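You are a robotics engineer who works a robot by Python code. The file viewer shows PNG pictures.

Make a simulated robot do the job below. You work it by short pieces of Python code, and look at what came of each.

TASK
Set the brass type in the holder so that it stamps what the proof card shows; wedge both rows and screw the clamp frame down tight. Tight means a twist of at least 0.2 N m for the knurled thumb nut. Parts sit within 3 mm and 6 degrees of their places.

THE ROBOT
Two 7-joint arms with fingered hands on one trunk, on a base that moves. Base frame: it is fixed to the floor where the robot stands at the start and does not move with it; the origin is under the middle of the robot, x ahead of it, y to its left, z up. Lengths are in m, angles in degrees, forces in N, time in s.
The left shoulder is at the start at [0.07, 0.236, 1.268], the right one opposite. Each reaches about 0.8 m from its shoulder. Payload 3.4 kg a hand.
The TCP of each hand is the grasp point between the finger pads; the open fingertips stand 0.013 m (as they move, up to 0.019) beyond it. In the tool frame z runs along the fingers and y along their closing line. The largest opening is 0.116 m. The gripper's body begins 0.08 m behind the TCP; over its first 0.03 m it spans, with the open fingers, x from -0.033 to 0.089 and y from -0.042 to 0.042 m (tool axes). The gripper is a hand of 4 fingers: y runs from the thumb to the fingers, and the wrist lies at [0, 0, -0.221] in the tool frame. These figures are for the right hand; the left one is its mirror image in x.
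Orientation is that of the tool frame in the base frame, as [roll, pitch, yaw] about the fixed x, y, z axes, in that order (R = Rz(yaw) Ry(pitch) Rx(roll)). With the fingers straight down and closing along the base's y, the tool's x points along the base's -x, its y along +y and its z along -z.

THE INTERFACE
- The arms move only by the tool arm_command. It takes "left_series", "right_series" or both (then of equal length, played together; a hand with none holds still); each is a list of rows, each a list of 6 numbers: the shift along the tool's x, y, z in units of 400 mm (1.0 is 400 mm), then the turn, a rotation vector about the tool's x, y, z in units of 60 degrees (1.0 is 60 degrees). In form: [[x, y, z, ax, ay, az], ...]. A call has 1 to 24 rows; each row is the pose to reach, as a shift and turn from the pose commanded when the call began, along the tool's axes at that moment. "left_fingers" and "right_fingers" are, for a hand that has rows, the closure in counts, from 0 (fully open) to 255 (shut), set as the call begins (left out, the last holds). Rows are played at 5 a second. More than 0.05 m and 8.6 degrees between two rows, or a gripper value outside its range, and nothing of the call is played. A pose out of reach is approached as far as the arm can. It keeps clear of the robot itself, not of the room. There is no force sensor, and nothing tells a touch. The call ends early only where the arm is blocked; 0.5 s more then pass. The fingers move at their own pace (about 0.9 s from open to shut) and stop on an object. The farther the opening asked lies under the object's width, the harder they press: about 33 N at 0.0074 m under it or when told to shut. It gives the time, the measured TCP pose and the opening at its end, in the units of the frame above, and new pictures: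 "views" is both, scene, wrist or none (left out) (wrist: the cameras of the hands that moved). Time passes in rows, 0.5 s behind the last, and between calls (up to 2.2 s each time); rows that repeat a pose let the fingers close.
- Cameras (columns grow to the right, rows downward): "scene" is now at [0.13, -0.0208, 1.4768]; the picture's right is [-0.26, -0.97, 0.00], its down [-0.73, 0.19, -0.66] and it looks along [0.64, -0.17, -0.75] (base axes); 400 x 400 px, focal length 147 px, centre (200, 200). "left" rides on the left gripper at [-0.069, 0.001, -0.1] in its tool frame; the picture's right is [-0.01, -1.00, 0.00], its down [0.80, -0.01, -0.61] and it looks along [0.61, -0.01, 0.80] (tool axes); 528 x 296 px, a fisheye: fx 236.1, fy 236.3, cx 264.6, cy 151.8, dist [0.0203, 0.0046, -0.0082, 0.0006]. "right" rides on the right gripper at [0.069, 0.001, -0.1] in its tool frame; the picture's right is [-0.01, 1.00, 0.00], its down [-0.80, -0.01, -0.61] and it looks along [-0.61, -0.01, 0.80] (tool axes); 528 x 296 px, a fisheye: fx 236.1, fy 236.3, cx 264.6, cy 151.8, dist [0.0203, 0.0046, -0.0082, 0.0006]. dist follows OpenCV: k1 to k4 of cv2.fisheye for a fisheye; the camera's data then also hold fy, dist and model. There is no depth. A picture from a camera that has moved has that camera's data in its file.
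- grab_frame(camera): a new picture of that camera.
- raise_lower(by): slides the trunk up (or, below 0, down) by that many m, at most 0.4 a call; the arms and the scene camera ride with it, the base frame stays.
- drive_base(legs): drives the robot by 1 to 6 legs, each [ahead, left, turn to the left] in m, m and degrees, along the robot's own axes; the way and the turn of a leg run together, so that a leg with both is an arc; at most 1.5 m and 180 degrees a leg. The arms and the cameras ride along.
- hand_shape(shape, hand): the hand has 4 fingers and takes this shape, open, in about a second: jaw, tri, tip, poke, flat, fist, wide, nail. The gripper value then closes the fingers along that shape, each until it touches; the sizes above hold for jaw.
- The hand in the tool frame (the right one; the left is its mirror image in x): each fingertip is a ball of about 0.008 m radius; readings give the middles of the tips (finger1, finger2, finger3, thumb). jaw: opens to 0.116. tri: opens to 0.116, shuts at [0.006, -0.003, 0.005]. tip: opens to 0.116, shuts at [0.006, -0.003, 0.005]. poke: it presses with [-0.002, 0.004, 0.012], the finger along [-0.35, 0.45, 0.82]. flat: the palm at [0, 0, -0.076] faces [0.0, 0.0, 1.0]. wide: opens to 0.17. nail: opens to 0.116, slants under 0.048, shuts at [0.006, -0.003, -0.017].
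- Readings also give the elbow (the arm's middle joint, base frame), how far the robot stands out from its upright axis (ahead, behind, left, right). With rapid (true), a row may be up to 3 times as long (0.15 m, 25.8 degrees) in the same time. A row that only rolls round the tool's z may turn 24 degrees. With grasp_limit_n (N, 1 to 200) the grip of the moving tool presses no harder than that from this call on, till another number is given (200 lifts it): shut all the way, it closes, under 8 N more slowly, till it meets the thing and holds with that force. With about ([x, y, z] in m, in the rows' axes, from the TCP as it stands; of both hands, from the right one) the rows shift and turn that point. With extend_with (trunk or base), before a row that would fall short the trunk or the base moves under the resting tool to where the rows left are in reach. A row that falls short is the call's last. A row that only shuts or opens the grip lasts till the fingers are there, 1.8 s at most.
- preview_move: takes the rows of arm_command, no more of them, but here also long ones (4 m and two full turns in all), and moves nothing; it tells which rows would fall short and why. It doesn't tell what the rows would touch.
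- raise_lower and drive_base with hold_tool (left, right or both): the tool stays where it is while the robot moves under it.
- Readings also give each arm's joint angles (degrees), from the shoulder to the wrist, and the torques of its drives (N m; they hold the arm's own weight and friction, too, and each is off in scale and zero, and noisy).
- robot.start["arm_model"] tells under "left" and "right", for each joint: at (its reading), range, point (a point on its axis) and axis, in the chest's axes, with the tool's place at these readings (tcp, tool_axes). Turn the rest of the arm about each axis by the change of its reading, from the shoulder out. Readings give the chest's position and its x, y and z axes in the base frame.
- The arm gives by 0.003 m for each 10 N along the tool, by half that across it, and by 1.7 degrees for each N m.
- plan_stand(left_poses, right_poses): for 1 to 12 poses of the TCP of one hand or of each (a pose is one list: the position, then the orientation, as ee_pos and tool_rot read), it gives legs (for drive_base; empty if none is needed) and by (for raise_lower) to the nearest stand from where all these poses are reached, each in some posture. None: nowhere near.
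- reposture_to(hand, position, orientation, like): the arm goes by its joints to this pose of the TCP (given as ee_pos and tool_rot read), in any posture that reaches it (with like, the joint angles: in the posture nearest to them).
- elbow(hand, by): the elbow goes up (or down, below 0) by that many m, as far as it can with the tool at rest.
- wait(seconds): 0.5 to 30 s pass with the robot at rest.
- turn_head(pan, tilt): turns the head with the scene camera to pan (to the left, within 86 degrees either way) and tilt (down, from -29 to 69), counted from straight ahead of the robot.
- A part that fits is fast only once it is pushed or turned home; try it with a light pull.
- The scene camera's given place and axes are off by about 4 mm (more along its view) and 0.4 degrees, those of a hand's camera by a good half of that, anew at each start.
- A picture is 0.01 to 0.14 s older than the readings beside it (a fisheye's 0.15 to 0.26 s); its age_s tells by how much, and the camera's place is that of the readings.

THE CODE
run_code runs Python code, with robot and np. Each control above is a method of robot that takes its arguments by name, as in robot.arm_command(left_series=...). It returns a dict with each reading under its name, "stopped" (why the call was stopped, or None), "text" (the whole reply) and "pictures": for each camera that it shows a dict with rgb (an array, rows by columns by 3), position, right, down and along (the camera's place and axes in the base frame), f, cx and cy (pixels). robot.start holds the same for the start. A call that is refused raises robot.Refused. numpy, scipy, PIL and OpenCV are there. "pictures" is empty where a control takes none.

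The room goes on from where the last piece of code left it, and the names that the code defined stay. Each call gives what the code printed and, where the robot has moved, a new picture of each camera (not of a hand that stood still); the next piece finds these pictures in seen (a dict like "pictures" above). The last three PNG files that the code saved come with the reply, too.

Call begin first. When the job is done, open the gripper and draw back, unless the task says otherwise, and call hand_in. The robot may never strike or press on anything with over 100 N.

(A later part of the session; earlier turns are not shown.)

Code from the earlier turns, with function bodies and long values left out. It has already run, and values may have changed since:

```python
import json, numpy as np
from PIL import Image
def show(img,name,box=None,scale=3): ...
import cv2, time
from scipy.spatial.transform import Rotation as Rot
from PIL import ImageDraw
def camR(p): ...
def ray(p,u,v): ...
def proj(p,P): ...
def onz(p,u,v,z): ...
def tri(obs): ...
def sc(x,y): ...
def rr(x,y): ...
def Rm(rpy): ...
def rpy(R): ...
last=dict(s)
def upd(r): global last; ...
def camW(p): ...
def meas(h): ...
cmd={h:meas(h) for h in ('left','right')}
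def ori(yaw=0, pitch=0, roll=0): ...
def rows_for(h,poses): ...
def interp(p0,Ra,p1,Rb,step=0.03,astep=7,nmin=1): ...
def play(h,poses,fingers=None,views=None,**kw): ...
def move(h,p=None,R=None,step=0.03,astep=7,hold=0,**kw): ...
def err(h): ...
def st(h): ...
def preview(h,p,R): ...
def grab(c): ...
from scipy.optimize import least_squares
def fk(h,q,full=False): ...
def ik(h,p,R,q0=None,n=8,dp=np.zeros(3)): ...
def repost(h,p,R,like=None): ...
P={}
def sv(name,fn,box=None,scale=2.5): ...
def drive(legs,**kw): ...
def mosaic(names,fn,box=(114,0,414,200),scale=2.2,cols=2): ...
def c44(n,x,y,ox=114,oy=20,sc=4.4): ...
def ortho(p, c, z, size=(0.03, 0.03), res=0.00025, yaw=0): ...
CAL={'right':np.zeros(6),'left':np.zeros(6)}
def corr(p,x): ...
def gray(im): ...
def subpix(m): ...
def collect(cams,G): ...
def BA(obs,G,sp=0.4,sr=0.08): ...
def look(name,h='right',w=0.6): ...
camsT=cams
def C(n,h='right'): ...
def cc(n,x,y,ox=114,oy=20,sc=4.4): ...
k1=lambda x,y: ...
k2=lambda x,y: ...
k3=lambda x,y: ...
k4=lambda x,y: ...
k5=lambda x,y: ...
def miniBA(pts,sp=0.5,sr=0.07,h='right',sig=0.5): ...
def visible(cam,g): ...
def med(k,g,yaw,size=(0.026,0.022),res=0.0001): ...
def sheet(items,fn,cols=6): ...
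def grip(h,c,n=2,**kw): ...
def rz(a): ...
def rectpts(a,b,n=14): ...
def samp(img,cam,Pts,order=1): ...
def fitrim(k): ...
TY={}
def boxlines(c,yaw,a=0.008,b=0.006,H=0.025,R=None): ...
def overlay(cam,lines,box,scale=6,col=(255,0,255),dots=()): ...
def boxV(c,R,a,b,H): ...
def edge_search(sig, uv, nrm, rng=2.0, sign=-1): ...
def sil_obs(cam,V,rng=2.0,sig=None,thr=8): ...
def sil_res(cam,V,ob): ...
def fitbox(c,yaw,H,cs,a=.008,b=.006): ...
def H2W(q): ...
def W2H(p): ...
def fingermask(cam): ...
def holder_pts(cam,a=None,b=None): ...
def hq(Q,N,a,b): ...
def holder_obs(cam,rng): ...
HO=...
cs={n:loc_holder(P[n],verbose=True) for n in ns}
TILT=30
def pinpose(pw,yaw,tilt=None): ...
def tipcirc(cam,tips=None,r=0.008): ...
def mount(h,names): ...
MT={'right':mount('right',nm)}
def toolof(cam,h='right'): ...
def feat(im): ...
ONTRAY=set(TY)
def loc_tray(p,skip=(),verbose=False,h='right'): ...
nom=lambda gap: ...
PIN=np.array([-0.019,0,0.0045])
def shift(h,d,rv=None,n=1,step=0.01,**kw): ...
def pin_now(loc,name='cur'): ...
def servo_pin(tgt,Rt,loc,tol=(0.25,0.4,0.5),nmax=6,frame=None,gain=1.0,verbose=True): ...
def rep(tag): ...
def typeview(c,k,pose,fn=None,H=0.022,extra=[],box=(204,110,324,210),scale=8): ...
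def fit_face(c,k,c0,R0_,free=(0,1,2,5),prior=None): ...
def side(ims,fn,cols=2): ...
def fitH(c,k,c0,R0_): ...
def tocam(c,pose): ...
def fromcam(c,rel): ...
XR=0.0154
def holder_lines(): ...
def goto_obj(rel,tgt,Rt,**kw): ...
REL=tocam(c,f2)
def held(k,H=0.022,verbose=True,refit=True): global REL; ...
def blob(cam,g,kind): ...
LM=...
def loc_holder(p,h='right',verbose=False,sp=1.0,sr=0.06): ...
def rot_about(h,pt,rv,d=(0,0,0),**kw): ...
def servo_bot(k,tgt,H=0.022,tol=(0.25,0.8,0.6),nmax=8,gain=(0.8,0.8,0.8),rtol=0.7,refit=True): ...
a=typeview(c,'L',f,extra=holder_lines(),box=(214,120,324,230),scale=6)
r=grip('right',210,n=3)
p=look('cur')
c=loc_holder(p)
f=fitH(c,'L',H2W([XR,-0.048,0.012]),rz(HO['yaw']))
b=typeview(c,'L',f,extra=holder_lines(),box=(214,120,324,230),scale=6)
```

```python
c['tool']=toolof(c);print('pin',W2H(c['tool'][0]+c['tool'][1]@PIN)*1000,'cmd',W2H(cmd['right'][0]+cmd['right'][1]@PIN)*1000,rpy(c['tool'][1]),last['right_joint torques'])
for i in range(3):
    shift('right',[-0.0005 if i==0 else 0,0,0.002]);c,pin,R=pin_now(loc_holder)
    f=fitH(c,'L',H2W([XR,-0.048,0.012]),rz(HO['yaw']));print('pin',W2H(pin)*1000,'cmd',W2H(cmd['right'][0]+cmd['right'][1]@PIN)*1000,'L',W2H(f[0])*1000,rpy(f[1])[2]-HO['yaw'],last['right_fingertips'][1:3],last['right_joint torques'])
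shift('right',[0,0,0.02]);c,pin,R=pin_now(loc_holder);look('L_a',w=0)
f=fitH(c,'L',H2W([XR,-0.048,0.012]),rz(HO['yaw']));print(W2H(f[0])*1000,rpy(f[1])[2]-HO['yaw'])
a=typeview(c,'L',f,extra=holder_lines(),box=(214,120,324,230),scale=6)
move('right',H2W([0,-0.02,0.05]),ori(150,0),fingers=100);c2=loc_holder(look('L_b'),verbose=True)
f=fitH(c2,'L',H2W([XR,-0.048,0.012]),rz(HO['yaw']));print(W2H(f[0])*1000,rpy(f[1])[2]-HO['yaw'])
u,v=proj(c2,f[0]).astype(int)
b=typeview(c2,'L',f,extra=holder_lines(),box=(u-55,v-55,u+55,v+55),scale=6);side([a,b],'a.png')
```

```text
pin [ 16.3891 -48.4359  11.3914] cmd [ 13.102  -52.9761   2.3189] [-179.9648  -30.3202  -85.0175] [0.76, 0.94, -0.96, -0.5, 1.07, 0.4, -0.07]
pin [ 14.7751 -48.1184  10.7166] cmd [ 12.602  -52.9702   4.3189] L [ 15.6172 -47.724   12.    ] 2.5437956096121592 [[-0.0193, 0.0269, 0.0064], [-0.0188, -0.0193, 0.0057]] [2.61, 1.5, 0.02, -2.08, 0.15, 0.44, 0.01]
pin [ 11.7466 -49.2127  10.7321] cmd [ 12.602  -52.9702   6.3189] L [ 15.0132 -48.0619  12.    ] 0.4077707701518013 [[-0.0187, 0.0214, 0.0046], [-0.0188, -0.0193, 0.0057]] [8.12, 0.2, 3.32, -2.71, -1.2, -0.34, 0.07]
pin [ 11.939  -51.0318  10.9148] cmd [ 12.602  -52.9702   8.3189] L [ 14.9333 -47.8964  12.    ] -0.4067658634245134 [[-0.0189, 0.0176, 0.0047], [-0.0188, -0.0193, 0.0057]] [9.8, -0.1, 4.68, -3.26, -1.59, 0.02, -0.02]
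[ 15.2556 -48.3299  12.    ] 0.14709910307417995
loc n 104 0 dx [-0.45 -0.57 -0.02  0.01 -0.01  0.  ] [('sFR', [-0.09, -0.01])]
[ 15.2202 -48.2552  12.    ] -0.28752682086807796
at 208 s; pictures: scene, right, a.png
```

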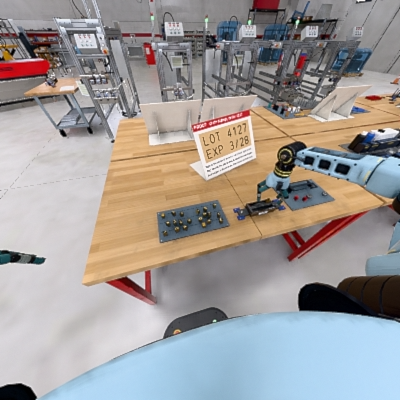

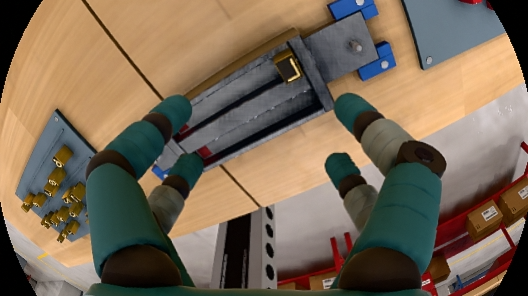

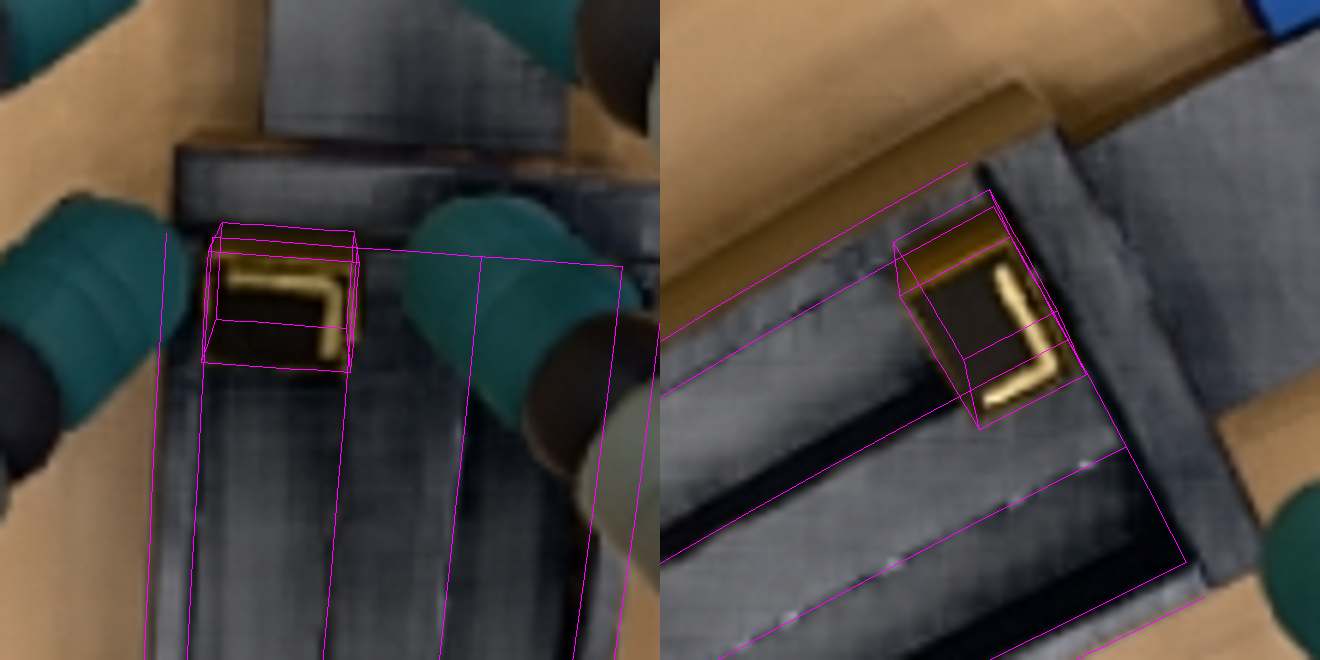

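```python
SET={'L':np.array([0.0152,-0.0483])}
def finger_spheres(tp,R,gap):
    S_=[]
    for sx in (1,-1):
        for sy in (1,-1):
            b=np.array([sx*.019,sy*(gap/2+.008),.005]);d=np.array([0,sy*.5,-.866])
            for s_ in np.arange(0,.05,.003): S_.append((tp+R@(b+d*s_),.008+min(s_,.02)*.1))
            for dx in (-.003,0,.003):
                for s_ in (.006,.011): S_.append((tp+R@(b+[dx,sy*.002,s_]),.0015))
    return S_
def boxdist(p,c,yaw,H):
    q=(p-c)@rz(yaw);q[2]+=H/2;d=np.abs(q)-[.008,.006,H/2];return np.linalg.norm(np.maximum(d,0))+min(d.max(),0)
def clearance(k,yaw,others,gap=.025,depth=.0035):
    tp,R=pinpose(TY[k]['c']-[0,0,depth],yaw);S_=finger_spheres(tp,R,gap)
    return sorted([(round(float(min(boxdist(p,TY[o]['c'],TY[o]['yaw'],.022)-r for p,r in S_))*1000,1),o) for o in others if o!=k])[:2]
ORDER=['E','X','O','T','P','b1','b2','4','3','/','1','2b','2a','8','7']
rem=set(ONTRAY)
for k in ORDER:
    print(k,round(TY[k]['yaw']),clearance(k,90+TY[k]['yaw'],rem),'flipped',clearance(k,270+TY[k]['yaw'],rem));rem.discard(k)
```

```text
E 58 [(-5.2, 'F'), (7.1, 'R')] flipped [(-0.9, 'F'), (5.8, 'T')]
X -8 [(-6.5, '3'), (11.6, '6')] flipped [(-7.1, '3'), (5.2, 'P')]
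O 76 [(-4.3, 'P'), (4.0, '2b')] flipped [(0.6, 'P'), (6.0, 'b1')]
T 195 [(-6.5, '7'), (2.6, '5')] flipped [(-2.8, '7'), (3.1, 'R')]
P -90 [(-4.2, 'b1'), (12.7, '3')] flipped [(-5.0, 'b1'), (4.0, '1')]
b1 0 [(13.2, '1'), (14.6, '2b')] flipped [(7.4, '2b'), (11.1, 'R')]
b2 -11 [(5.4, 'F'), (12.7, '2a')] flipped [(6.5, '4'), (26.9, 'F')]
4 43 [(1.8, '2a'), (5.9, '5')] flipped [(-0.2, '2a'), (2.5, '/')]
3 0 [(18.0, '1'), (36.2, '2b')] flipped [(13.7, '1'), (24.1, '2b')]
/ -86 [(5.8, '5'), (17.4, '2a')] flipped [(7.4, '5'), (18.7, '2a')]
1 1 [(-5.1, '8'), (9.2, '2b')] flipped [(-0.4, '8'), (5.7, 'J')]
2b 79 [(5.2, 'J'), (6.0, '8')] flipped [(-0.4, 'J'), (16.0, '8')]
2a 183 [(-2.4, '5'), (4.7, 'F')] flipped [(-1.3, '5'), (8.3, 'F')]
8 59 [(2.8, 'J'), (5.0, '6')] flipped [(5.0, 'J'), (9.4, '6')]
7 69 [(-3.7, '5'), (3.4, 'R')] flipped [(0.3, '5'), (15.6, 'R')]
at 208 s; pictures: none, as the robot has not moved
```

```python
rem=set(ONTRAY)
for k in ORDER:
    print(k,round(TY[k]['yaw']),[ (a,clearance(k,90+a+TY[k]['yaw'],rem,gap=.022 if a%180==0 else .018)[0]) for a in (0,180,90,-90)]);rem.discard(k)
M=Image.new('RGB',(1300,700),(70,90,110));D=ImageDraw.Draw(M)
pp=lambda p:(float((0.43-p[1])*4000),float((0.72-p[0])*4000))
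for k in ONTRAY:
    V=boxV(TY[k]['c'],rz(TY[k]['yaw']),.008,.006,0)[:4];D.polygon([pp(v) for v in V],outline=(255,220,0));D.text(pp(TY[k]['c']),k)
    D.line([pp(TY[k]['c']),pp(TY[k]['c']+rz(TY[k]['yaw'])@[.015,0,0])],fill=(255,0,0))
for xx in np.arange(.56,.72,.02): D.text(pp([xx,.43]),'%.2f'%xx)
for yy in np.arange(.12,.43,.02): D.text(pp([.72,yy]),'%.2f'%yy)
M.save('a.png')
Image.fromarray(ortho(camsT['v7'],(0.6325,0.2675),0.907,(0.175,0.325),0.00025)).save('b.png')
```

```text
E 58 [(0, (-4.1, 'F')), (180, (-0.1, 'F')), (90, (3.3, 'T')), (-90, (3.3, 'R'))]
X -8 [(0, (-5.2, '3')), (180, (-5.8, '3')), (90, (4.1, '1')), (-90, (3.7, '1'))]
O 76 [(0, (-3.2, 'P')), (180, (1.4, 'P')), (90, (-2.8, 'b1')), (-90, (-0.3, 'b1'))]
T 195 [(0, (-5.9, '7')), (180, (-1.9, '7')), (90, (-6.4, '2a')), (-90, (-4.1, '2a'))]
P -90 [(0, (-3.8, 'b1')), (180, (-5.0, 'b1')), (90, (1.0, '2b')), (-90, (-2.9, '1'))]
b1 0 [(0, (14.3, '1')), (180, (8.6, '2b')), (90, (3.6, '2b')), (-90, (19.1, 'R'))]
b2 -11 [(0, (4.6, 'F')), (180, (7.2, '4')), (90, (11.0, 'F')), (-90, (1.4, '4'))]
4 43 [(0, (2.3, '2a')), (180, (-0.6, '2a')), (90, (-1.4, '2a')), (-90, (2.3, '2a'))]
3 0 [(0, (18.3, '1')), (180, (15.2, '1')), (90, (14.1, '1')), (-90, (20.7, '1'))]
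/ -86 [(0, (7.0, '5')), (180, (8.6, '5')), (90, (12.1, '5')), (-90, (25.2, '2a'))]
1 1 [(0, (-4.1, '8')), (180, (0.4, '8')), (90, (-10.0, '2b')), (-90, (-10.0, '2b'))]
2b 79 [(0, (4.8, '8')), (180, (-0.1, 'J')), (90, (-2.5, '8')), (-90, (-0.0, '8'))]
2a 183 [(0, (-1.4, '5')), (180, (-0.1, '5')), (90, (8.3, '5')), (-90, (8.7, 'F'))]
8 59 [(0, (3.3, 'J')), (180, (6.0, 'J')), (90, (2.5, 'J')), (-90, (4.5, '6'))]
7 69 [(0, (-3.0, '5')), (180, (1.2, '5')), (90, (-0.1, 'R')), (-90, (3.0, 'R'))]
at 208 s; pictures: a.png, b.png
```

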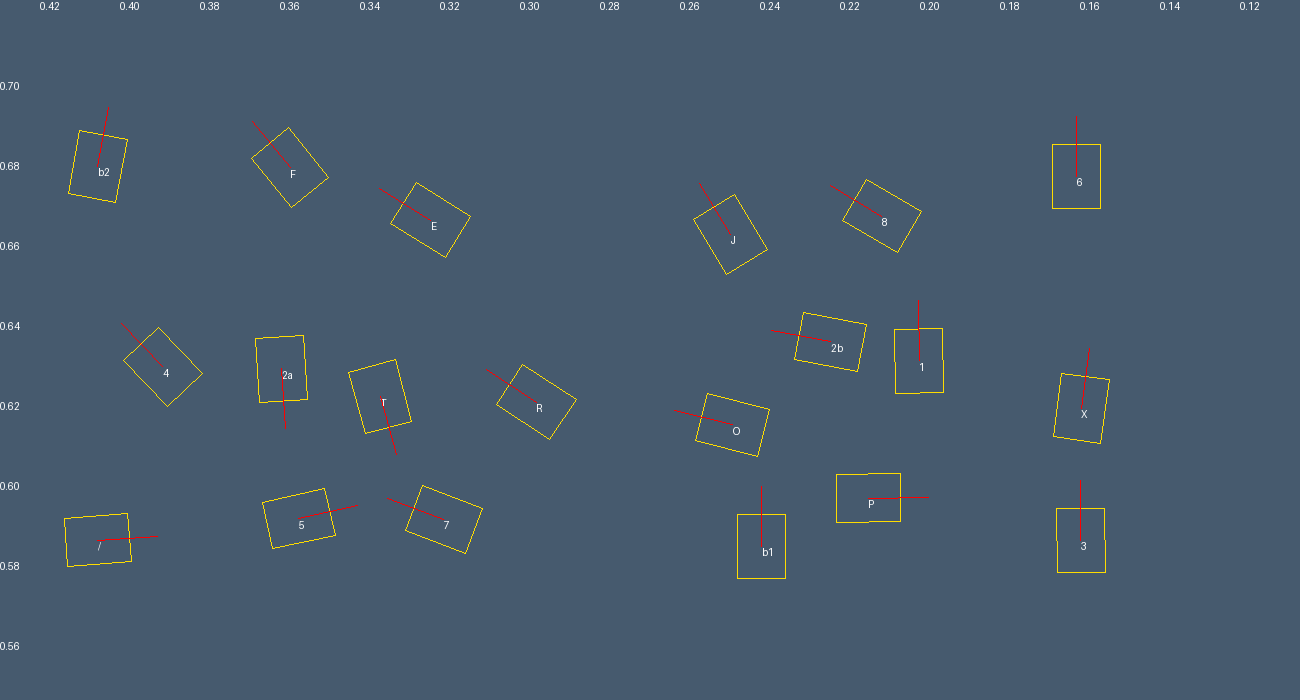

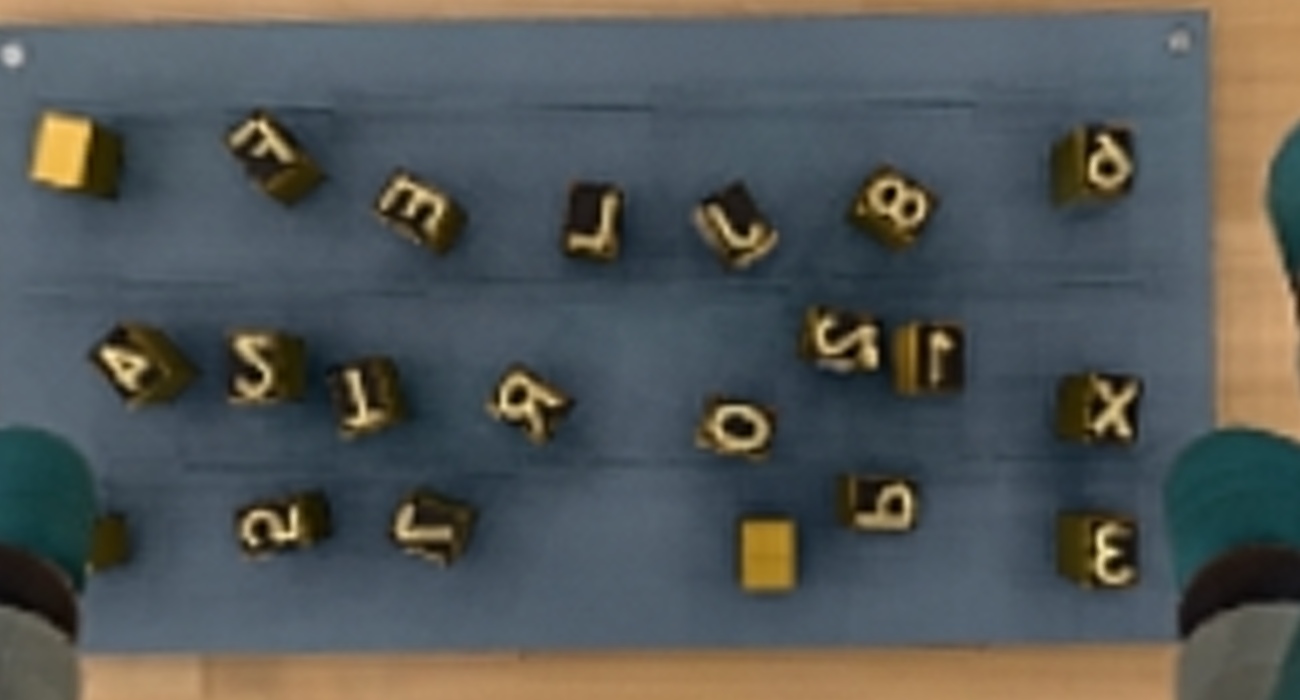

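```python
def plane_z(camlist,c,size,zs,res=0.0005):
    out=[]
    for z in zs:
        ims=[cv2.GaussianBlur(feat(ortho(cm,c,z,size,res)),(0,0),1)-cv2.GaussianBlur(feat(ortho(cm,c,z,size,res)),(0,0),6) for cm in camlist]
        ims=np.array([(i/i.std()).ravel() for i in ims]);Cc=np.corrcoef(ims);out.append(Cc[np.triu_indices(len(ims),1)].mean())
    i=int(np.argmax(out));return zs[i],round(out[i],2)
zs=np.arange(0.896,0.912,0.00025)
print(plane_z([cs[n] for n in ('k0','k1','k3','k4','k5')],H2W([0.06,0.045,0]),(0.02,0.03),zs))
print(plane_z([cs[n] for n in ('k0','k1','k2','k4','h3')],H2W([-0.06,0.04,0]),(0.02,0.03),zs))
print(plane_z([cs[n] for n in ('k0','k1','k4','k5')],H2W([0.07,-0.025,0]),(0.06,0.02),zs))
for yw in (60,90,120,150,180):
  for y in (0.14,0.39):
    p,R=pinpose([0.515,y,0.922],yw);print(yw,y,ik('right',p,R,q0=[90,30,-100,90,-95,85,150-yw],n=1)[0])
```

```text
(np.float64(0.8997499999999996), np.float64(0.99))
(np.float64(0.8999999999999996), np.float64(0.82))
(np.float64(0.9017499999999994), np.float64(0.68))
60 0.14 (0.0, 21.4, array([  93.,   36., -118.,  104.,  -91.,   94.,   98.]))
60 0.39 (0.01, 11.6, array([  84.,  -11., -110.,   63.,  -79.,   99.,  104.]))
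90 0.14 (0.0, 22.1, array([  94.,   37., -120.,  115., -105.,   93.,   80.]))
90 0.39 (0.01, 11.0, array([  86.,  -12., -112.,   73.,  -90.,   99.,   85.]))
120 0.14 (0.01, 18.3, array([  91.,   44., -119.,  126., -124.,   92.,   58.]))
120 0.39 (0.01, 13.8, array([  88.,   -9., -113.,   86., -102.,   94.,   68.]))
150 0.14 (0.01, 9.2, array([  76.,   58., -108.,  135., -144.,   87.,   26.]))
150 0.39 (0.01, 19.8, array([  90.,   -3., -115.,  101., -115.,   88.,   50.]))
180 0.14 (0.01, 5.1, array([  48.,   72.,  -80.,  139., -151.,   71.,  -14.]))
180 0.39 (0.0, 29.7, array([  90.,    7., -115.,  112., -130.,   78.,   27.]))
at 208 s; pictures: none, as the robot has not moved
```

```python
ZTAB=0.900
HT={k:(0.019 if k[0]=='b' else 0.022) for k in TY}
def cnt(gap): return int(round(255*(1-gap/0.116)))
def fit_blank(c,c0,R0_,rngs=(3,1.5)):
    im=c['rgb'].astype(float);sig=im[...,0];fm=fingermask(c);x=np.zeros(3)
    ta=np.linspace(-.0068,.0068,14);tb=np.linspace(-.005,.005,11)
    Q=np.array([[t_,s_*.00585,0] for s_ in(1,-1) for t_ in ta]+[[s_*.00785,t_,0] for s_ in(1,-1) for t_ in tb])
    N=np.array([[0,s_,0] for s_ in(1,-1) for t_ in ta]+[[s_,0,0] for s_ in(1,-1) for t_ in tb],float)
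    pose=lambda x:(c0+R0_@np.r_[x[:2],0]/1000,R0_@rz(x[2]))
    for rng in rngs:
        p_,R=pose(x);Wp=p_+Q@R.T;uv=proj(c,Wp);n=proj(c,Wp+N@R.T*1e-4)-uv;n/=np.linalg.norm(n,axis=1)[:,None]
        off,g=edge_search(sig,uv,n,rng,-1);q=uv+off[:,None]*n;ok=g>5
        def f(x):
            p_,R=pose(x);return np.r_[np.sum((proj(c,p_+Q[ok]@R.T)-q[ok])*n[ok],1)/.3,x/[2,2,4]]
        o=least_squares(f,x,loss='soft_l1');x=o.x
    return (*pose(x),ok.mean())
def fitH(c,k,c0,R0_):
    return fit_blank(c,c0,R0_) if k[0]=='b' else fit_face(c,k,c0,R0_,free=(0,1,5))
def yawof(R): return np.degrees(np.arctan2(R[1,0],R[0,0]))
def curyaw(): 
    y=yawof(cmd['right'][1]@np.diag([-1.,1,1])) if False else np.degrees(np.arctan2(-cmd['right'][1][0,1],cmd['right'][1][1,1]))
    return y if y>-35 else y+360
def travel(pw,yaw,zsafe=0.995,fingers=None,tilt=None):
    p,R=cmd['right'];pin=p+R@PIN;y0=curyaw();tl=TILT if tilt is None else tilt
    t0=np.degrees(np.arcsin(np.clip(R[2,0],-1,1)))
    way=[(pin,y0,t0),(np.r_[pin[:2],max(zsafe,pin[2])],y0,t0),(np.r_[pw[:2],max(zsafe,pw[2])],yaw,tl),(np.asarray(pw),yaw,tl)]
    ps=[]
    for (a,ya,ta),(b,yb,tb) in zip(way[:-1],way[1:]):
        d=np.linalg.norm(b-a);vert=np.linalg.norm((b-a)[:2])<1e-4
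        n=int(np.ceil(max(d/(0.015 if vert else 0.03),np.hypot(yb-ya,tb-ta)/6.5)-1e-3))
        for i in range(1,n+1): ps.append(pinpose(a+(b-a)*i/n,ya+(yb-ya)*i/n,ta+(tb-ta)*i/n))
        if n: ps.append(ps[-1])
    r=play('right',ps,fingers=fingers)
    e=err('right')
    if np.abs(e[0]).max()>6 or np.abs(e[1]).max()>2: raise RuntimeError('fell short %s %s'%(e,r['text']))
def locT(p,k):
    return loc_tray(p,skip=(k,))
DBG=[]
def snap(c,k,f,extra=[],scale=4.4,box=(214,125,314,215)):
    DBG.append(typeview(c,k,f,H=HT.get(k,.022),extra=extra,box=box,scale=scale))
def flush(fn='a.png',cols=3):
    if DBG: side(DBG[:9],fn,cols)
    DBG.clear()
def pick(k,a=0,depth=0.0035,extra=0.0065,bias=0.0,force=12):
    global REL
    t=TY[k];yaw=(90+a+t['yaw']+35)%360-35;w=.016 if a%180==0 else .012
    cl=clearance(k,yaw,ONTRAY|STAGED,gap=w+extra,depth=depth);print('pick',k,'yaw',round(yaw),'clear',cl)
    assert cl[0][0]>0.8
    travel(t['c']+[0,0,0.016],yaw,fingers=cnt(w+extra))
    for dz,tol,nmax in ((0.012,(.7,1,1.5),4),(0.003,(.6,.8,1),4),(-depth,(.4,.7,.55),9)):
        for i in range(nmax):
            c,pin,R=pin_now(lambda p:locT(p,k));f=fitH(c,k,t['c'],rz(t['yaw']))
            assert f[2]>0.7 and np.linalg.norm(f[0]-t['c'])<0.004,(f,t)
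            yw=yaw+((yawof(f[1])-t['yaw']+180)%360-180);F=rz(yw-90)
            e=f[0]+[0,0,dz]+F@[0,bias,0]-pin;rv=Rot.from_matrix(ori(yw,TILT)@R.T).as_rotvec(degrees=True)
            good=np.all(np.abs(e@F)*1000<tol) and np.abs(rv).max()<0.8
            if good: break
            shift('right',np.where(np.abs(e)>.002,e,e*.75),rv if np.abs(rv).max()>0.5 else None,step=0.006)
        print('  dz',dz,'it',i,'e',(e@F*1000).round(2),'rv',rv.round(1),'obj',((f[0]-t['c'])*1000).round(1),round(f[2],2))
    assert np.all(np.abs(e@F)*1000<(.9,1.3,1.1))
    f0=f;r=grip('right',235,n=4,grasp_limit_n=force)
    c,pin,R=pin_now(lambda p:locT(p,k));f=fitH(c,k,f0[0],f0[1]);REL=tocam(c,f)
    print('  gap',r['right_finger_gap'],'moved',((f[0]-f0[0])@F*1000).round(2),round(yawof(f0[1].T@f[1]),1),'pin-face',((pin-f[0])@F*1000).round(2));snap(c,k,f)
    ONTRAY.discard(k);STAGED.discard(k)
    shift('right',[0,0,0.012],step=0.006);shift('right',[0,0,0.025],step=0.0125)
    c,pin,R=pin_now(lambda p:C('cur'));pr=fromcam(c,REL);f=fitH(c,k,*pr)
    print('  lifted slip',((f[0]-pr[0])@F*1000).round(2),round(yawof(pr[1].T@f[1]),1),'ncc',round(f[2],2),'gap',last['right_finger_gap'],'rel',(REL[0]*1000).round(2));snap(c,k,f)
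    assert f[2]>0.6 and np.linalg.norm(f[0]-pr[0])<0.0012
    REL=tocam(c,f)
STAGED=set()
def objpin(top,heading):
    """pinch position and hand yaw that put the held object's top centre at top with this heading"""
    mt,mR=MT['right'];po=mt+mR@REL[0];Ro=mR@REL[1];R=rz(heading)@Ro.T
    yw=np.degrees(np.arctan2(-R[0,1],R[1,1]));yw=(yw+35)%360-35
    return top-ori(yw,TILT)@(po-PIN),yw
def stage(k,xy,heading,zs=ZTAB,w=None):
    top=np.r_[xy,zs+HT[k]];pw,yw=objpin(top,heading)
    travel(pw+[0,0,0.006],yw)
    for i in range(4):
        c,pin,R=pin_now(lambda p:locT(p,k));pr=fromcam(c,REL);e=top[2]+0.0006-pr[0][2]
        if abs(e)<0.0007: break
        shift('right',[0,0,e],step=0.003)
    gap=last['right_finger_gap']+0.0035+0.006
    grip('right',cnt(gap),n=3);shift('right',[0,0,0.02],step=0.007)
    c,pin,R=pin_now(lambda p:locT(p,k));f=fitH(c,k,np.r_[pr[0][:2],top[2]],rz(yawof(pr[1])))
    TY[k]=dict(c=f[0],yaw=yawof(f[1]));STAGED.add(k);print('staged',k,f[0],round(yawof(f[1]),1),'ncc',round(f[2],2),'dz',round(e*1000,1));snap(c,k,f)
upd(robot.hand_shape(shape='tip',hand='right')) if last['right_shape']!='tip' else None
move('right',H2W([0,-0.02,0.08]),ori(130,20))
pick('E',-90)
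stage('E',(0.51,0.30),45);flush()
```

```text
pick E yaw 58 clear [(3.2, 'R'), (8.1, '2a')]
Traceback (most recent call last):
  File "code43", line 90, in <module>
    pick('E',-90)
    ~~~~^^^^^^^^^
  File "code43", line 50, in pick
    travel(t['c']+[0,0,0.016],yaw,fingers=cnt(w+extra))
    ~~~~~~^^^^^^^^^^^^^^^^^^^^^^^^^^^^^^^^^^^^^^^^^^^^^
  File "code43", line 36, in travel
    if np.abs(e[0]).max()>6 or np.abs(e[1]).max()>2: raise RuntimeError('fell short %s %s'%(e,r['text']))
                                                     ^^^^^^^^^^^^^^^^^^^^^^^^^^^^^^^^^^^^^^^^^^^^^^^^^^^^
RuntimeError: fell short (array([-2. , -8.3, 50.9]), array([ 0.26, -0.16,  1.3 ])) clock: 213.3
left_ee_pos: [0.5703, 0.6108, 1.1198]
left_tool_rot: [180.0, -10.4, -133.0]
left_finger_gap: 0.1161
left_shape: jaw
left_fingertips: [[-0.0188, 0.0658, 0.0049], [0.0191, 0.0661, 0.0055], [0.0188, -0.0659, 0.0058], [-0.0194, -0.0653, 0.0041]]
left_joint angles: [89.6, 104.1, -73.8, 130.7, -69.0, 102.0, 0.0]
left_joint torques: [2.3, -0.92, 4.04, -1.66, 0.14, -0.07, -0.08]
left_elbow: [0.353, 0.8093, 1.2723]
right_ee_pos: [0.7066, 0.1468, 1.0096]
right_tool_rot: [180.0, -29.7, -133.5]
right_finger_gap: 0.0169
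right_shape: tip
right_fingertips: [[0.0191, 0.0169, 0.0055], [-0.0192, 0.0178, 0.005], [-0.0195, -0.017, 0.0043], [0.0189, -0.0164, 0.005]]
right_joint angles: [85.3, -22.5, -107.6, 10.4, -88.7, 109.3, 61.8]
right_joint torques: [13.15, -1.12, 1.06, -2.01, -0.31, 0.3, -0.04]
right_elbow: [0.487, 0.1503, 1.2353]
right hand out of reach, approached as far as the arm can: row 13 (row 13: joint 2 at its end (1 is at the shoulder); short by 0.007 m and 1.0 degrees)
right joints allow a turn about the tool's z of: [0.0, -230.0]
trunk travel left (down, up): [-0.77, 0.17]
robot x, y, heading: [0.2064, 0.3223, -12.5]
stands out: [0.639, 0.263, 0.575, 0.303]
chest position: [0.2116, 0.3228, 1.2618]
chest axes: [[0.9744, -0.2249, -0.002], [0.2248, 0.9744, -0.0018], [0.0024, 0.0013, 1.0]]
head pan, tilt: [-14.9, 48.5]
at 213 s; pictures: scene, right
```

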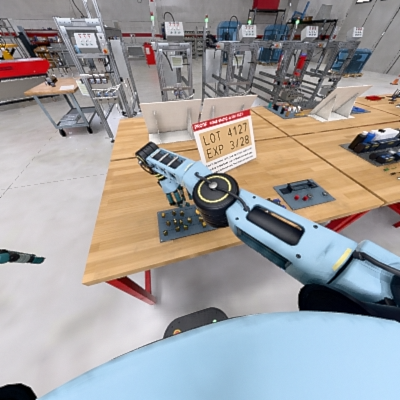

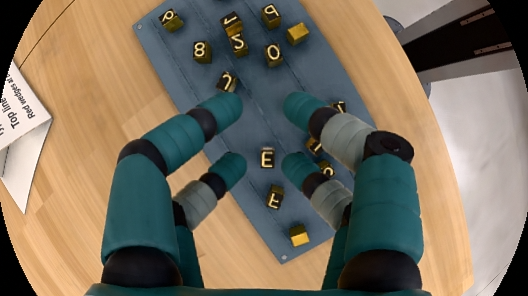

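```python
def play(h,poses,fingers=None,views=None,**kw):
    r=None
    for i in range(0,len(poses),24):
        ch=poses[i:i+24]
        a={h+'_series':rows_for(h,ch)}
        if fingers is not None: a[h+'_fingers']=int(fingers)
        r=upd(robot.arm_command(**a,**kw))
        cmd[h]=(ch[-1][0].copy(),ch[-1][1].copy())
        if r['stopped'] or 'out of reach' in r['text']:
            cmd[h]=meas(h);raise RuntimeError('short: %s | %s'%(r['stopped'],[l for l in r['text'].split('\n') if 'reach' in l or 'block' in l]))
    return r
def reach(pw,yw,h='right',tilt=None):
    p,R=pinpose(pw,yw,tilt);return ik(h,p,R,q0=[90,30,-100,90,-95,85,150-yw],n=1)[0]
cmd['right']=meas('right')
move('right',*pinpose([0.62,0.27,0.995],70));st('right')
print(reach(TY['E']['c'],238),reach(TY['E']['c']+[0,0,.07],238),reach([0.51,0.33,0.92],190),reach([0.51,0.33,0.92],100))
pick('E',90)
stage('E',(0.51,0.33),5);flush()
```

```text
right pos [0.6158 0.2575 1.0081] err [ 0.6  0.9 -0.3] [-0.25  0.18 -0.05] gap 0.0169 q [93.6, 5.9, -108.0, 66.8, -85.3, 104.8, 79.0] t 215.5
(0.0, 53.8, array([  71.,   33.,  -87.,   90., -106.,   52.,  -90.])) (0.0, 49.2, array([  79.,   35.,  -86.,   95., -100.,   58.,  -88.])) (0.01, 18.7, array([  88.,   25., -116.,  125., -140.,   74.,   14.])) (0.0, 22.2, array([  92.,   -0., -117.,   92.,  -93.,   93.,   83.]))
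pick E yaw 238 clear [(3.1, 'T'), (4.9, 'F')]
  dz 0.012 it 1 e [ 0.64  0.6  -0.7 ] rv [ 0.   0.2 -0.3] obj [ 0.2 -0.   0. ] 0.9
  dz 0.003 it 3 e [0.22 0.33 0.17] rv [ 0.1 -0.  -0.3] obj [ 0.1 -0.   0. ] 0.94
  dz -0.0035 it 7 e [-0.25  0.   -0.2 ] rv [ 0.1 -0.3 -0.1] obj [0. 0. 0.] 0.95
  gap 0.0091 moved [ 0.21 -0.04  0.  ] -0.1 pin-face [ 0.09  0.02 -3.33]
  lifted slip [ 0.2   0.34 -0.  ] 0.0 ncc 0.96 gap 0.0084 rel [ -0.63   9.08 129.69]
staged E [0.5119 0.329  0.922 ] 5.3 ncc 0.97 dz -0.3
at 253 s; pictures: scene, right, a.png
```

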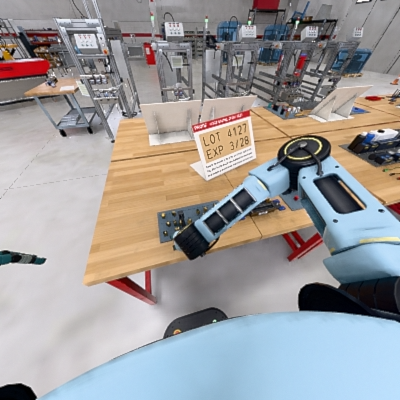

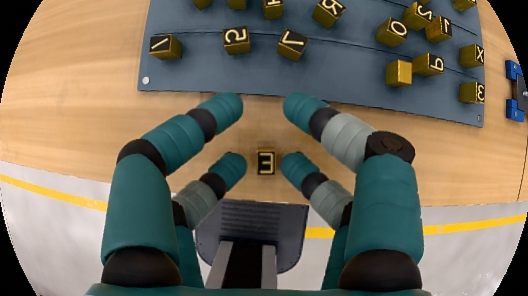

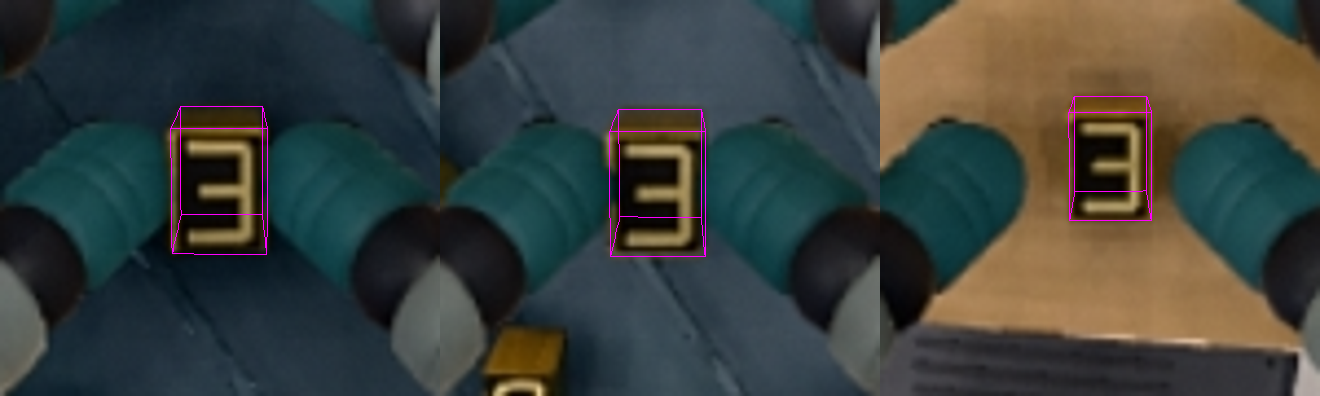

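```python
def slot(i): return -0.0483+0.012*(i-1)
ROW={}
def offs(c): 
    return (W2H(cmd['right'][0]+cmd['right'][1]@PIN)-W2H(c['tool'][0]+c['tool'][1]@PIN))*1000
def pinH(c): return W2H(c['tool'][0]+c['tool'][1]@PIN)
def hshift(d,**kw): return shift('right',rz(HO['yaw'])@np.asarray(d,float),**kw)
def insert(k,row,y_in,zpin=0.0132,ytol=0.8):
    H=HT[k];X=XR*row
    pw,yw=objpin(H2W([X,y_in,H+0.016]),HO['yaw']);travel(pw,yw,zsafe=1.0)
    servo_bot(k,[X,y_in,0.015],H,tol=(1,1.2,1.5),nmax=3)
    servo_bot(k,[X,y_in,0.005],H,tol=(.7,ytol,1),nmax=3)
    c,f,top,bot,ok=servo_bot(k,[X,y_in,0.0017],H,tol=(.28,ytol,.7),nmax=10,gain=(.65,.7,.7),rtol=0.8)
    assert abs(bot[0]-X)<0.0005
    o0=offs(c);snap(c,k,f,holder_lines())
    for i in range(10):
        z=pinH(c)[2]
        if z<zpin+0.0006: break
        dz=-min(0.002 if bot[2]>-0.002 else 0.003,z-zpin);ex=X-bot[0]
        hshift([ex*0.5 if abs(ex)>0.0003 and bot[2]>-0.001 else 0,0,dz]);c,f,top,bot,Rr_=held(k,H);o=offs(c)-o0;print('     pin z',round(pinH(c)[2]*1000,1),'lag',o.round(1))
        if o[2]<-2.0: snap(c,k,f,holder_lines());raise RuntimeError('blocked')
    return c,f,top,bot
def slide(k,y_fin,zpin=0.0132,ytol=0.0005):
    H=HT[k];c,f,top,bot,Rr_=held(k,H,verbose=False);o0=offs(c)
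    for i in range(10):
        ey=y_fin-top[1]
        if abs(ey)<ytol: break
        sl=(f[0]-fromcam(c,REL)[0])@rz(HO['yaw']);ez=zpin-pinH(c)[2]
        hshift([np.clip(sl[0]*0.6,-.0005,.0005) if abs(sl[0])>0.0003 else 0,np.clip(ey if abs(ey)>.002 else ey*.7,-.005,.005),ez*.6 if abs(ez)>.0005 else 0],step=0.0025)
        c,f,top,bot,Rr_=held(k,H);o=offs(c)-o0
        if abs(o[1])>2.5: print('resisted',o);break
    snap(c,k,f,holder_lines());return c,f,top,bot
def release(k,row,top,gap=0.019):
    grip('right',cnt(gap),n=3);hshift([0,0,0.008],step=0.004);hshift([0,0,0.014],step=0.007)
    ROW[k]=row;SET[k]=np.array([XR*row,top[1]]);return survey(k)
def survey(k0=None,guess={}):
    c,pin,R=pin_now(loc_holder);fm=fingermask(c);L=[]
    for k in SET:
        g=H2W([SET[k][0],guess.get(k,SET[k][1]),HT[k]-0.010]);uv=proj(c,g).astype(int)
        if fm[uv[1]-3:uv[1]+4,uv[0]-5:uv[0]+6].any(): 
            if k in guess: SET[k][1]=guess[k]
            continue
        f=fitH(c,k,g,rz(HO['yaw']));q=W2H(f[0]);L+=boxlines(f[0],0,H=0.0001,R=f[1])[:4]
        print('   ',k,(q[:2]*1000).round(1),'yaw',round(yawof(f[1])-HO['yaw'],1),'ncc',round(f[2],2),'slot',round((q[1]+0.0483)/0.012+1,2))
        if f[2]>0.75: SET[k]=q[:2]
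    DBG.append(overlay(c,L,(214,125,314,215),4.4));return c
ROW['L']=1
pick('E',0,bias=0.0005)
c,f,top,bot=insert('E',-1,slot(2)+0.001)
c=release('E',-1,top);flush()
```

```text
pick E yaw 95 clear [(29.5, '5'), (35.0, '7')]
  dz 0.012 it 1 e [-0.52  0.29  0.24] rv [0.1 0.3 0.1] obj [0.1 0.3 0. ] 0.95
  dz 0.003 it 1 e [ 0.18 -0.36 -0.16] rv [ 0.1 -0.4 -0.3] obj [-0.1  0.6  0. ] 0.97
  dz -0.0035 it 5 e [-0.17  0.25  0.33] rv [-0.1  0.1 -0.6] obj [-0.2  0.6  0. ] 0.95
  gap 0.0094 moved [ 0.62 -0.17  0.  ] 1.0 pin-face [-0.18  0.44 -4.04]
  lifted slip [-0.05  0.2  -0.  ] -0.3 ncc 0.97 gap 0.0083 rel [ -0.9    8.75 128.93]
  top [-16.25 -33.53  36.9 ] bot [-16.25 -33.55  14.9 ] rpy [-0.06 -0.01  0.35] slip [0.1  0.46] ncc 0.96
  top [-14.67 -36.17  37.22] bot [-14.68 -36.16  15.22] rpy [0.02 0.03 0.13] slip [0.13 0.19] ncc 0.97
  top [-14.59 -36.14  37.21] bot [-14.6  -36.13  15.21] rpy [0.02 0.03 0.29] slip [0.2  0.26] ncc 0.96
  top [-14.92 -34.7   26.8 ] bot [-14.95 -34.71   4.8 ] rpy [-0.03  0.07  0.14] slip [0.11 0.55] ncc 0.96
  top [-14.97 -34.78  26.76] bot [-14.99 -34.79   4.76] rpy [-0.03  0.07  0.36] slip [-0.02  0.5 ] ncc 0.96
  top [-15.23 -35.42  24.31] bot [-15.24 -35.42   2.31] rpy [-0.02  0.02  0.36] slip [0.03 0.53] ncc 0.96
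  top [-15.12 -35.12  22.56] bot [-15.12 -35.18   0.56] rpy [-0.16  0.    0.12] slip [-0.01  0.3 ] ncc 0.97
     pin z 18.5 lag [-0.2 -0.5 -0.2]
  top [-15.34 -35.5   20.67] bot [-15.37 -35.55  -1.33] rpy [-0.14  0.08  0.49] slip [0.06 0.32] ncc 0.96
     pin z 16.6 lag [ 0.1 -0.1 -0.4]
  top [-16.   -35.42  18.52] bot [-15.99 -35.47  -3.48] rpy [-0.14 -0.02  0.51] slip [0.04 0.34] ncc 0.95
     pin z 14.5 lag [ 0.8 -0.2 -0.2]
  top [-15.16 -35.45  17.71] bot [-15.22 -35.49  -4.29] rpy [-0.09  0.17  0.61] slip [-0.08  0.45] ncc 0.96
     pin z 13.7 lag [-0.2 -0.  -0.7]
    L [ 15.  -48.1] yaw -0.3 ncc 0.93 slot 1.02
    E [-12.8 -37. ] yaw -0.4 ncc 0.4 slot 1.95
at 296 s; pictures: scene, right, a.png
```

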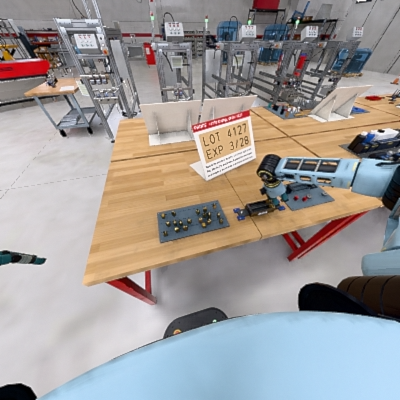

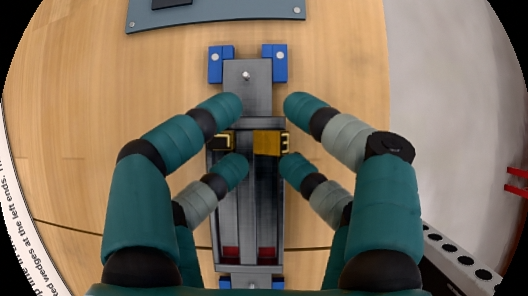

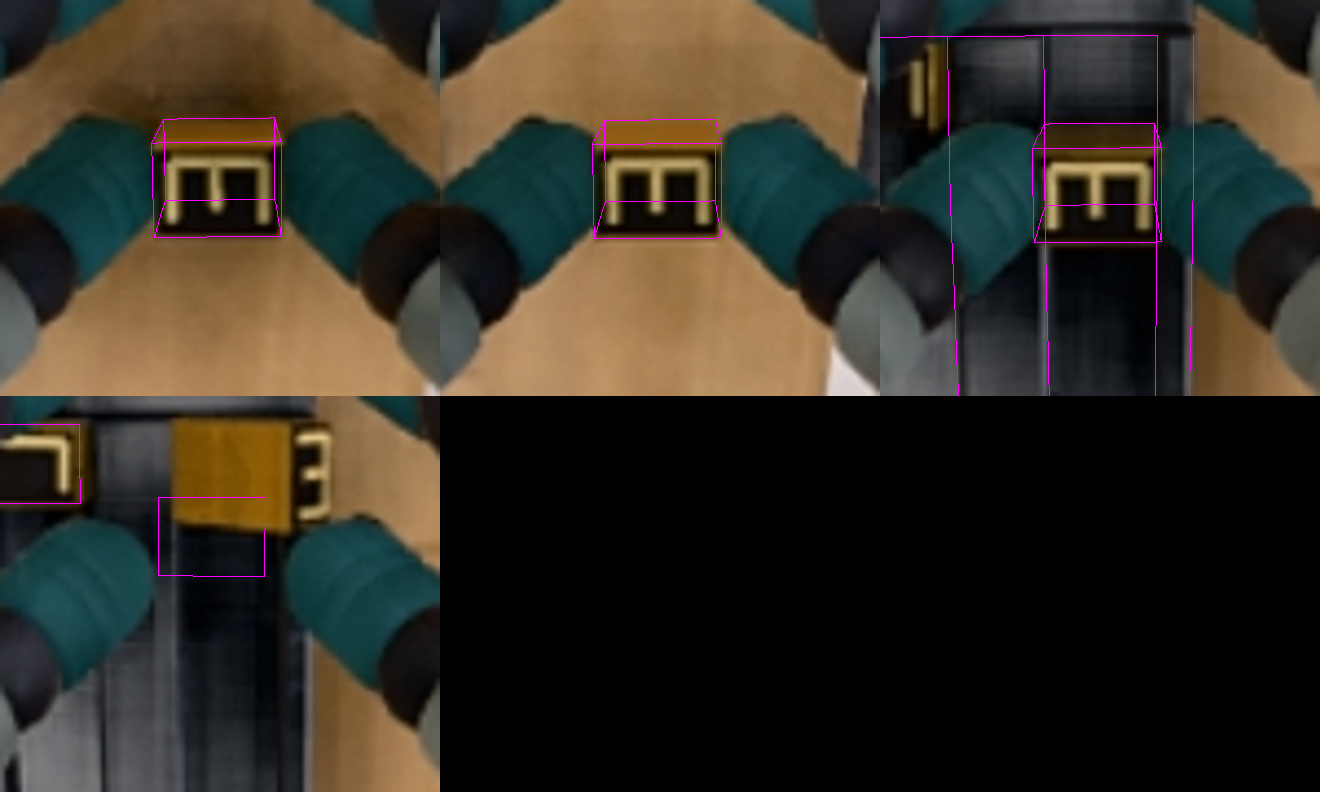

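```python
print(last['right_finger_gap'],last['right_fingertips'])
P['E0']=P['cur']
hshift([0,0,0.03]);
for n,p,R in [('E1',H2W([-0.02,-0.045,0.06]),ori(90,0)),('E2',H2W([-0.02,-0.045,0.055]),ori(10,0)),('E3',H2W([-0.03,-0.045,0.06]),ori(170,10))]:
    move('right',p,R,fingers=60);look(n)
cE={n:loc_holder(P[n],verbose=True) for n in ('E0','E1','E2','E3')}
ims=[]
for n,c_ in cE.items():
    u,v=np.round(proj(c_,H2W([-0.018,-0.046,0.003]))).astype(int);print(n,u-33,v-33)
    ims.append(overlay(c_,[],(u-33,v-33,u+33,v+33),10))
side(ims,'a.png')
```

```text
0.018 [[0.0194, 0.017, 0.0048], [-0.0195, 0.0171, 0.0046], [-0.0187, -0.0167, 0.0048], [0.0186, -0.0186, 0.0049]]
loc n 137 17 dx [ 1.74  1.84  0.69 -0.02  0.02 -0.05] [('sBR', [-0.07, 0.02]), ('sFR', [-0.13, -0.21]), ('rB', [-0.61, 0.18]), ('rF', [-0.73, 0.3])]
loc n 221 2 dx [-1.38  0.57  1.08  0.    0.05 -0.06] [('sBL', [0.12, 0.07]), ('sFL', [0.27, -0.04]), ('rB', [-0.37, -0.1]), ('rF', [-0.54, -0.21])]
loc n 99 24 dx [-0.21 -1.4   0.94  0.01 -0.02 -0.  ] [('sFL', [-0.19, 0.22]), ('sFR', [0.12, -0.07])]
loc n 200 20 dx [-0.81  0.08  0.1   0.01 -0.04 -0.01] [('sBL', [-0.03, -0.16]), ('sBR', [0.0, 0.03]), ('sFR', [-0.04, -0.05]), ('rB', [-0.48, -0.33])]
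E0 236 109
E1 231 62
E2 229 67
E3 230 64
at 309 s; pictures: scene, right, a.png
```

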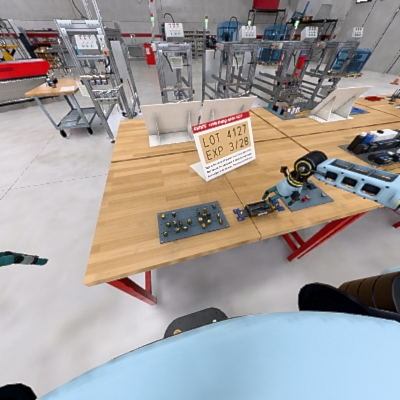

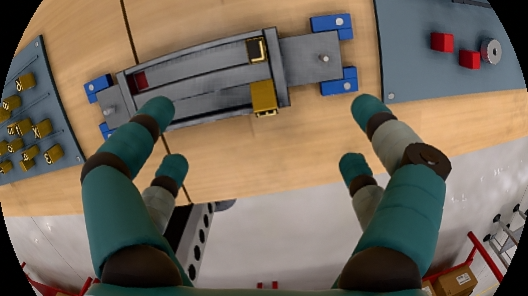

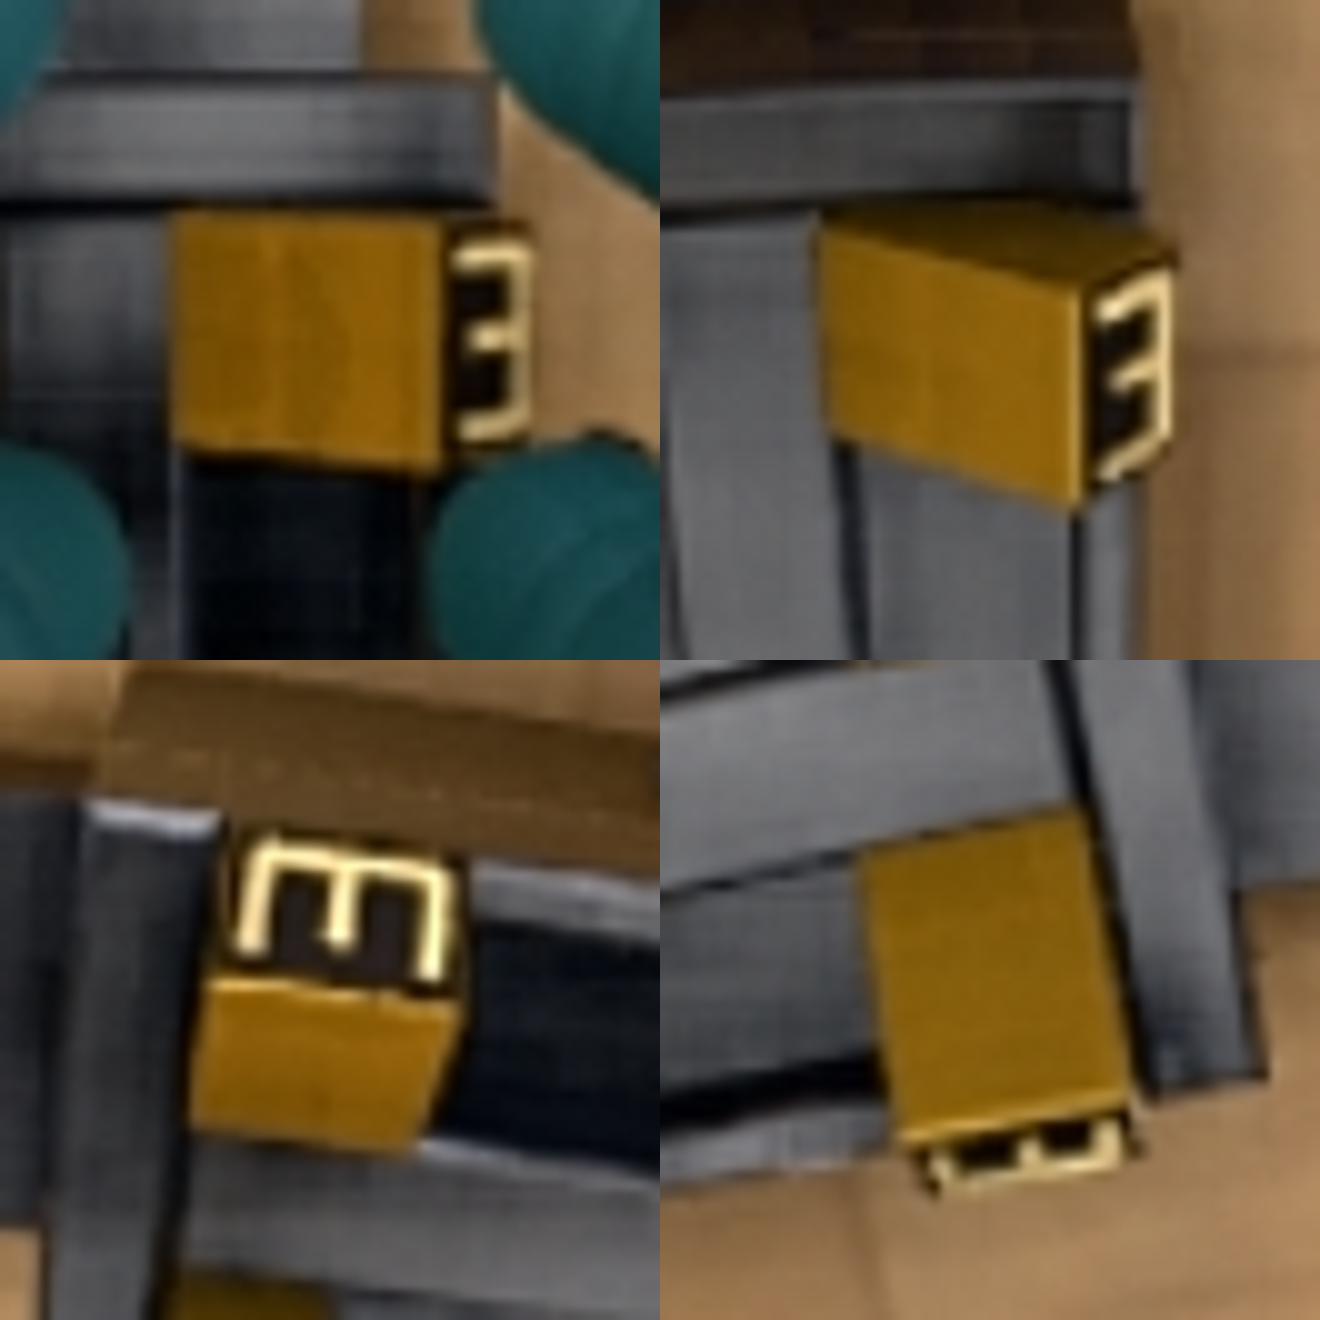

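```python
org={'E0':(236,109,0,0),'E1':(231,62,660,0),'E2':(229,67,0,660),'E3':(230,64,660,660)}
def px(n,x,y): o=org[n];return (o[0]+(x-o[2])/10-.5,o[1]+(y-o[3])/10-.5)
cor={'A':{'E0':(172,216),'E1':(815,222),'E2':(188,1130),'E3':(1082,805)},'B':{'E0':(177,443),'E1':(830,432),'E2':(415,1155),'E3':(858,855)},
'C':{'E0':(441,222),'E1':(1082,290),'E2':(212,983),'E3':(1130,1098)},'D':{'E0':(441,473),'E1':(1080,517),'E2':(462,1003),'E3':(897,1143)},'E':{'E0':(530,221),'E1':(1178,250),'E2':(238,822)},'F':{'E1':(1170,440),'E2':(470,850)}}
Xs={}
for k,d in cor.items():
    X,rs=tri([(cE[n],*px(n,*v)) for n,v in d.items()]);Xs[k]=X;print(k,(W2H(X)*1000).round(1),np.abs(rs).max())
# type frame: x = letter top, y = left, z = out of face. Letter top points to -Y; open side of the E (+y) is uppermost
mod={'A':[.008,.006,-.022],'B':[-.008,.006,-.022],'C':[.008,.006,0],'D':[-.008,.006,0],'E':[.008,-.006,0],'F':[-.008,-.006,0]}
A_=np.array([mod[k] for k in mod]);B_=np.array([Xs[k] for k in mod]);rr_,rssd=Rot.align_vectors(B_-B_.mean(0),A_-A_.mean(0));RE=rr_.as_matrix();cE0=B_.mean(0)-RE@A_.mean(0)
print(rssd,W2H(cE0),rz(HO['yaw']).T@RE);print(W2H(boxV(cE0,RE,.008,.006,.022))*1000)
```

```text
A [ -6.2 -54.3   2.6] 0.3
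B [ -6.5 -38.3   2.5] 0.3
C [-23.9 -54.2  15.5] 0.7
D [-24.1 -38.1  14.9] 0.7
E [-30.9 -53.8   6.9] 0.4
F [-30.6 -38.6   5. ] 0.4
0.0013900476105817646 [-0.0275 -0.0461  0.0106] [[ 0.0052  0.5893 -0.8079]
 [-0.9991  0.0375  0.0209]
 [ 0.0426  0.8071  0.5889]]
[[-23.8841 -53.91    15.7854]
 [-30.9552 -54.3601   6.1005]
 [-31.0386 -38.3749   5.4185]
 [-23.9675 -37.9248  15.1034]
 [ -6.1097 -54.37     2.8293]
 [-13.1808 -54.8202  -6.8555]
 [-13.2643 -38.8349  -7.5376]
 [ -6.1931 -38.3848   2.1473]]
at 309 s; pictures: none, as the robot has not moved
```

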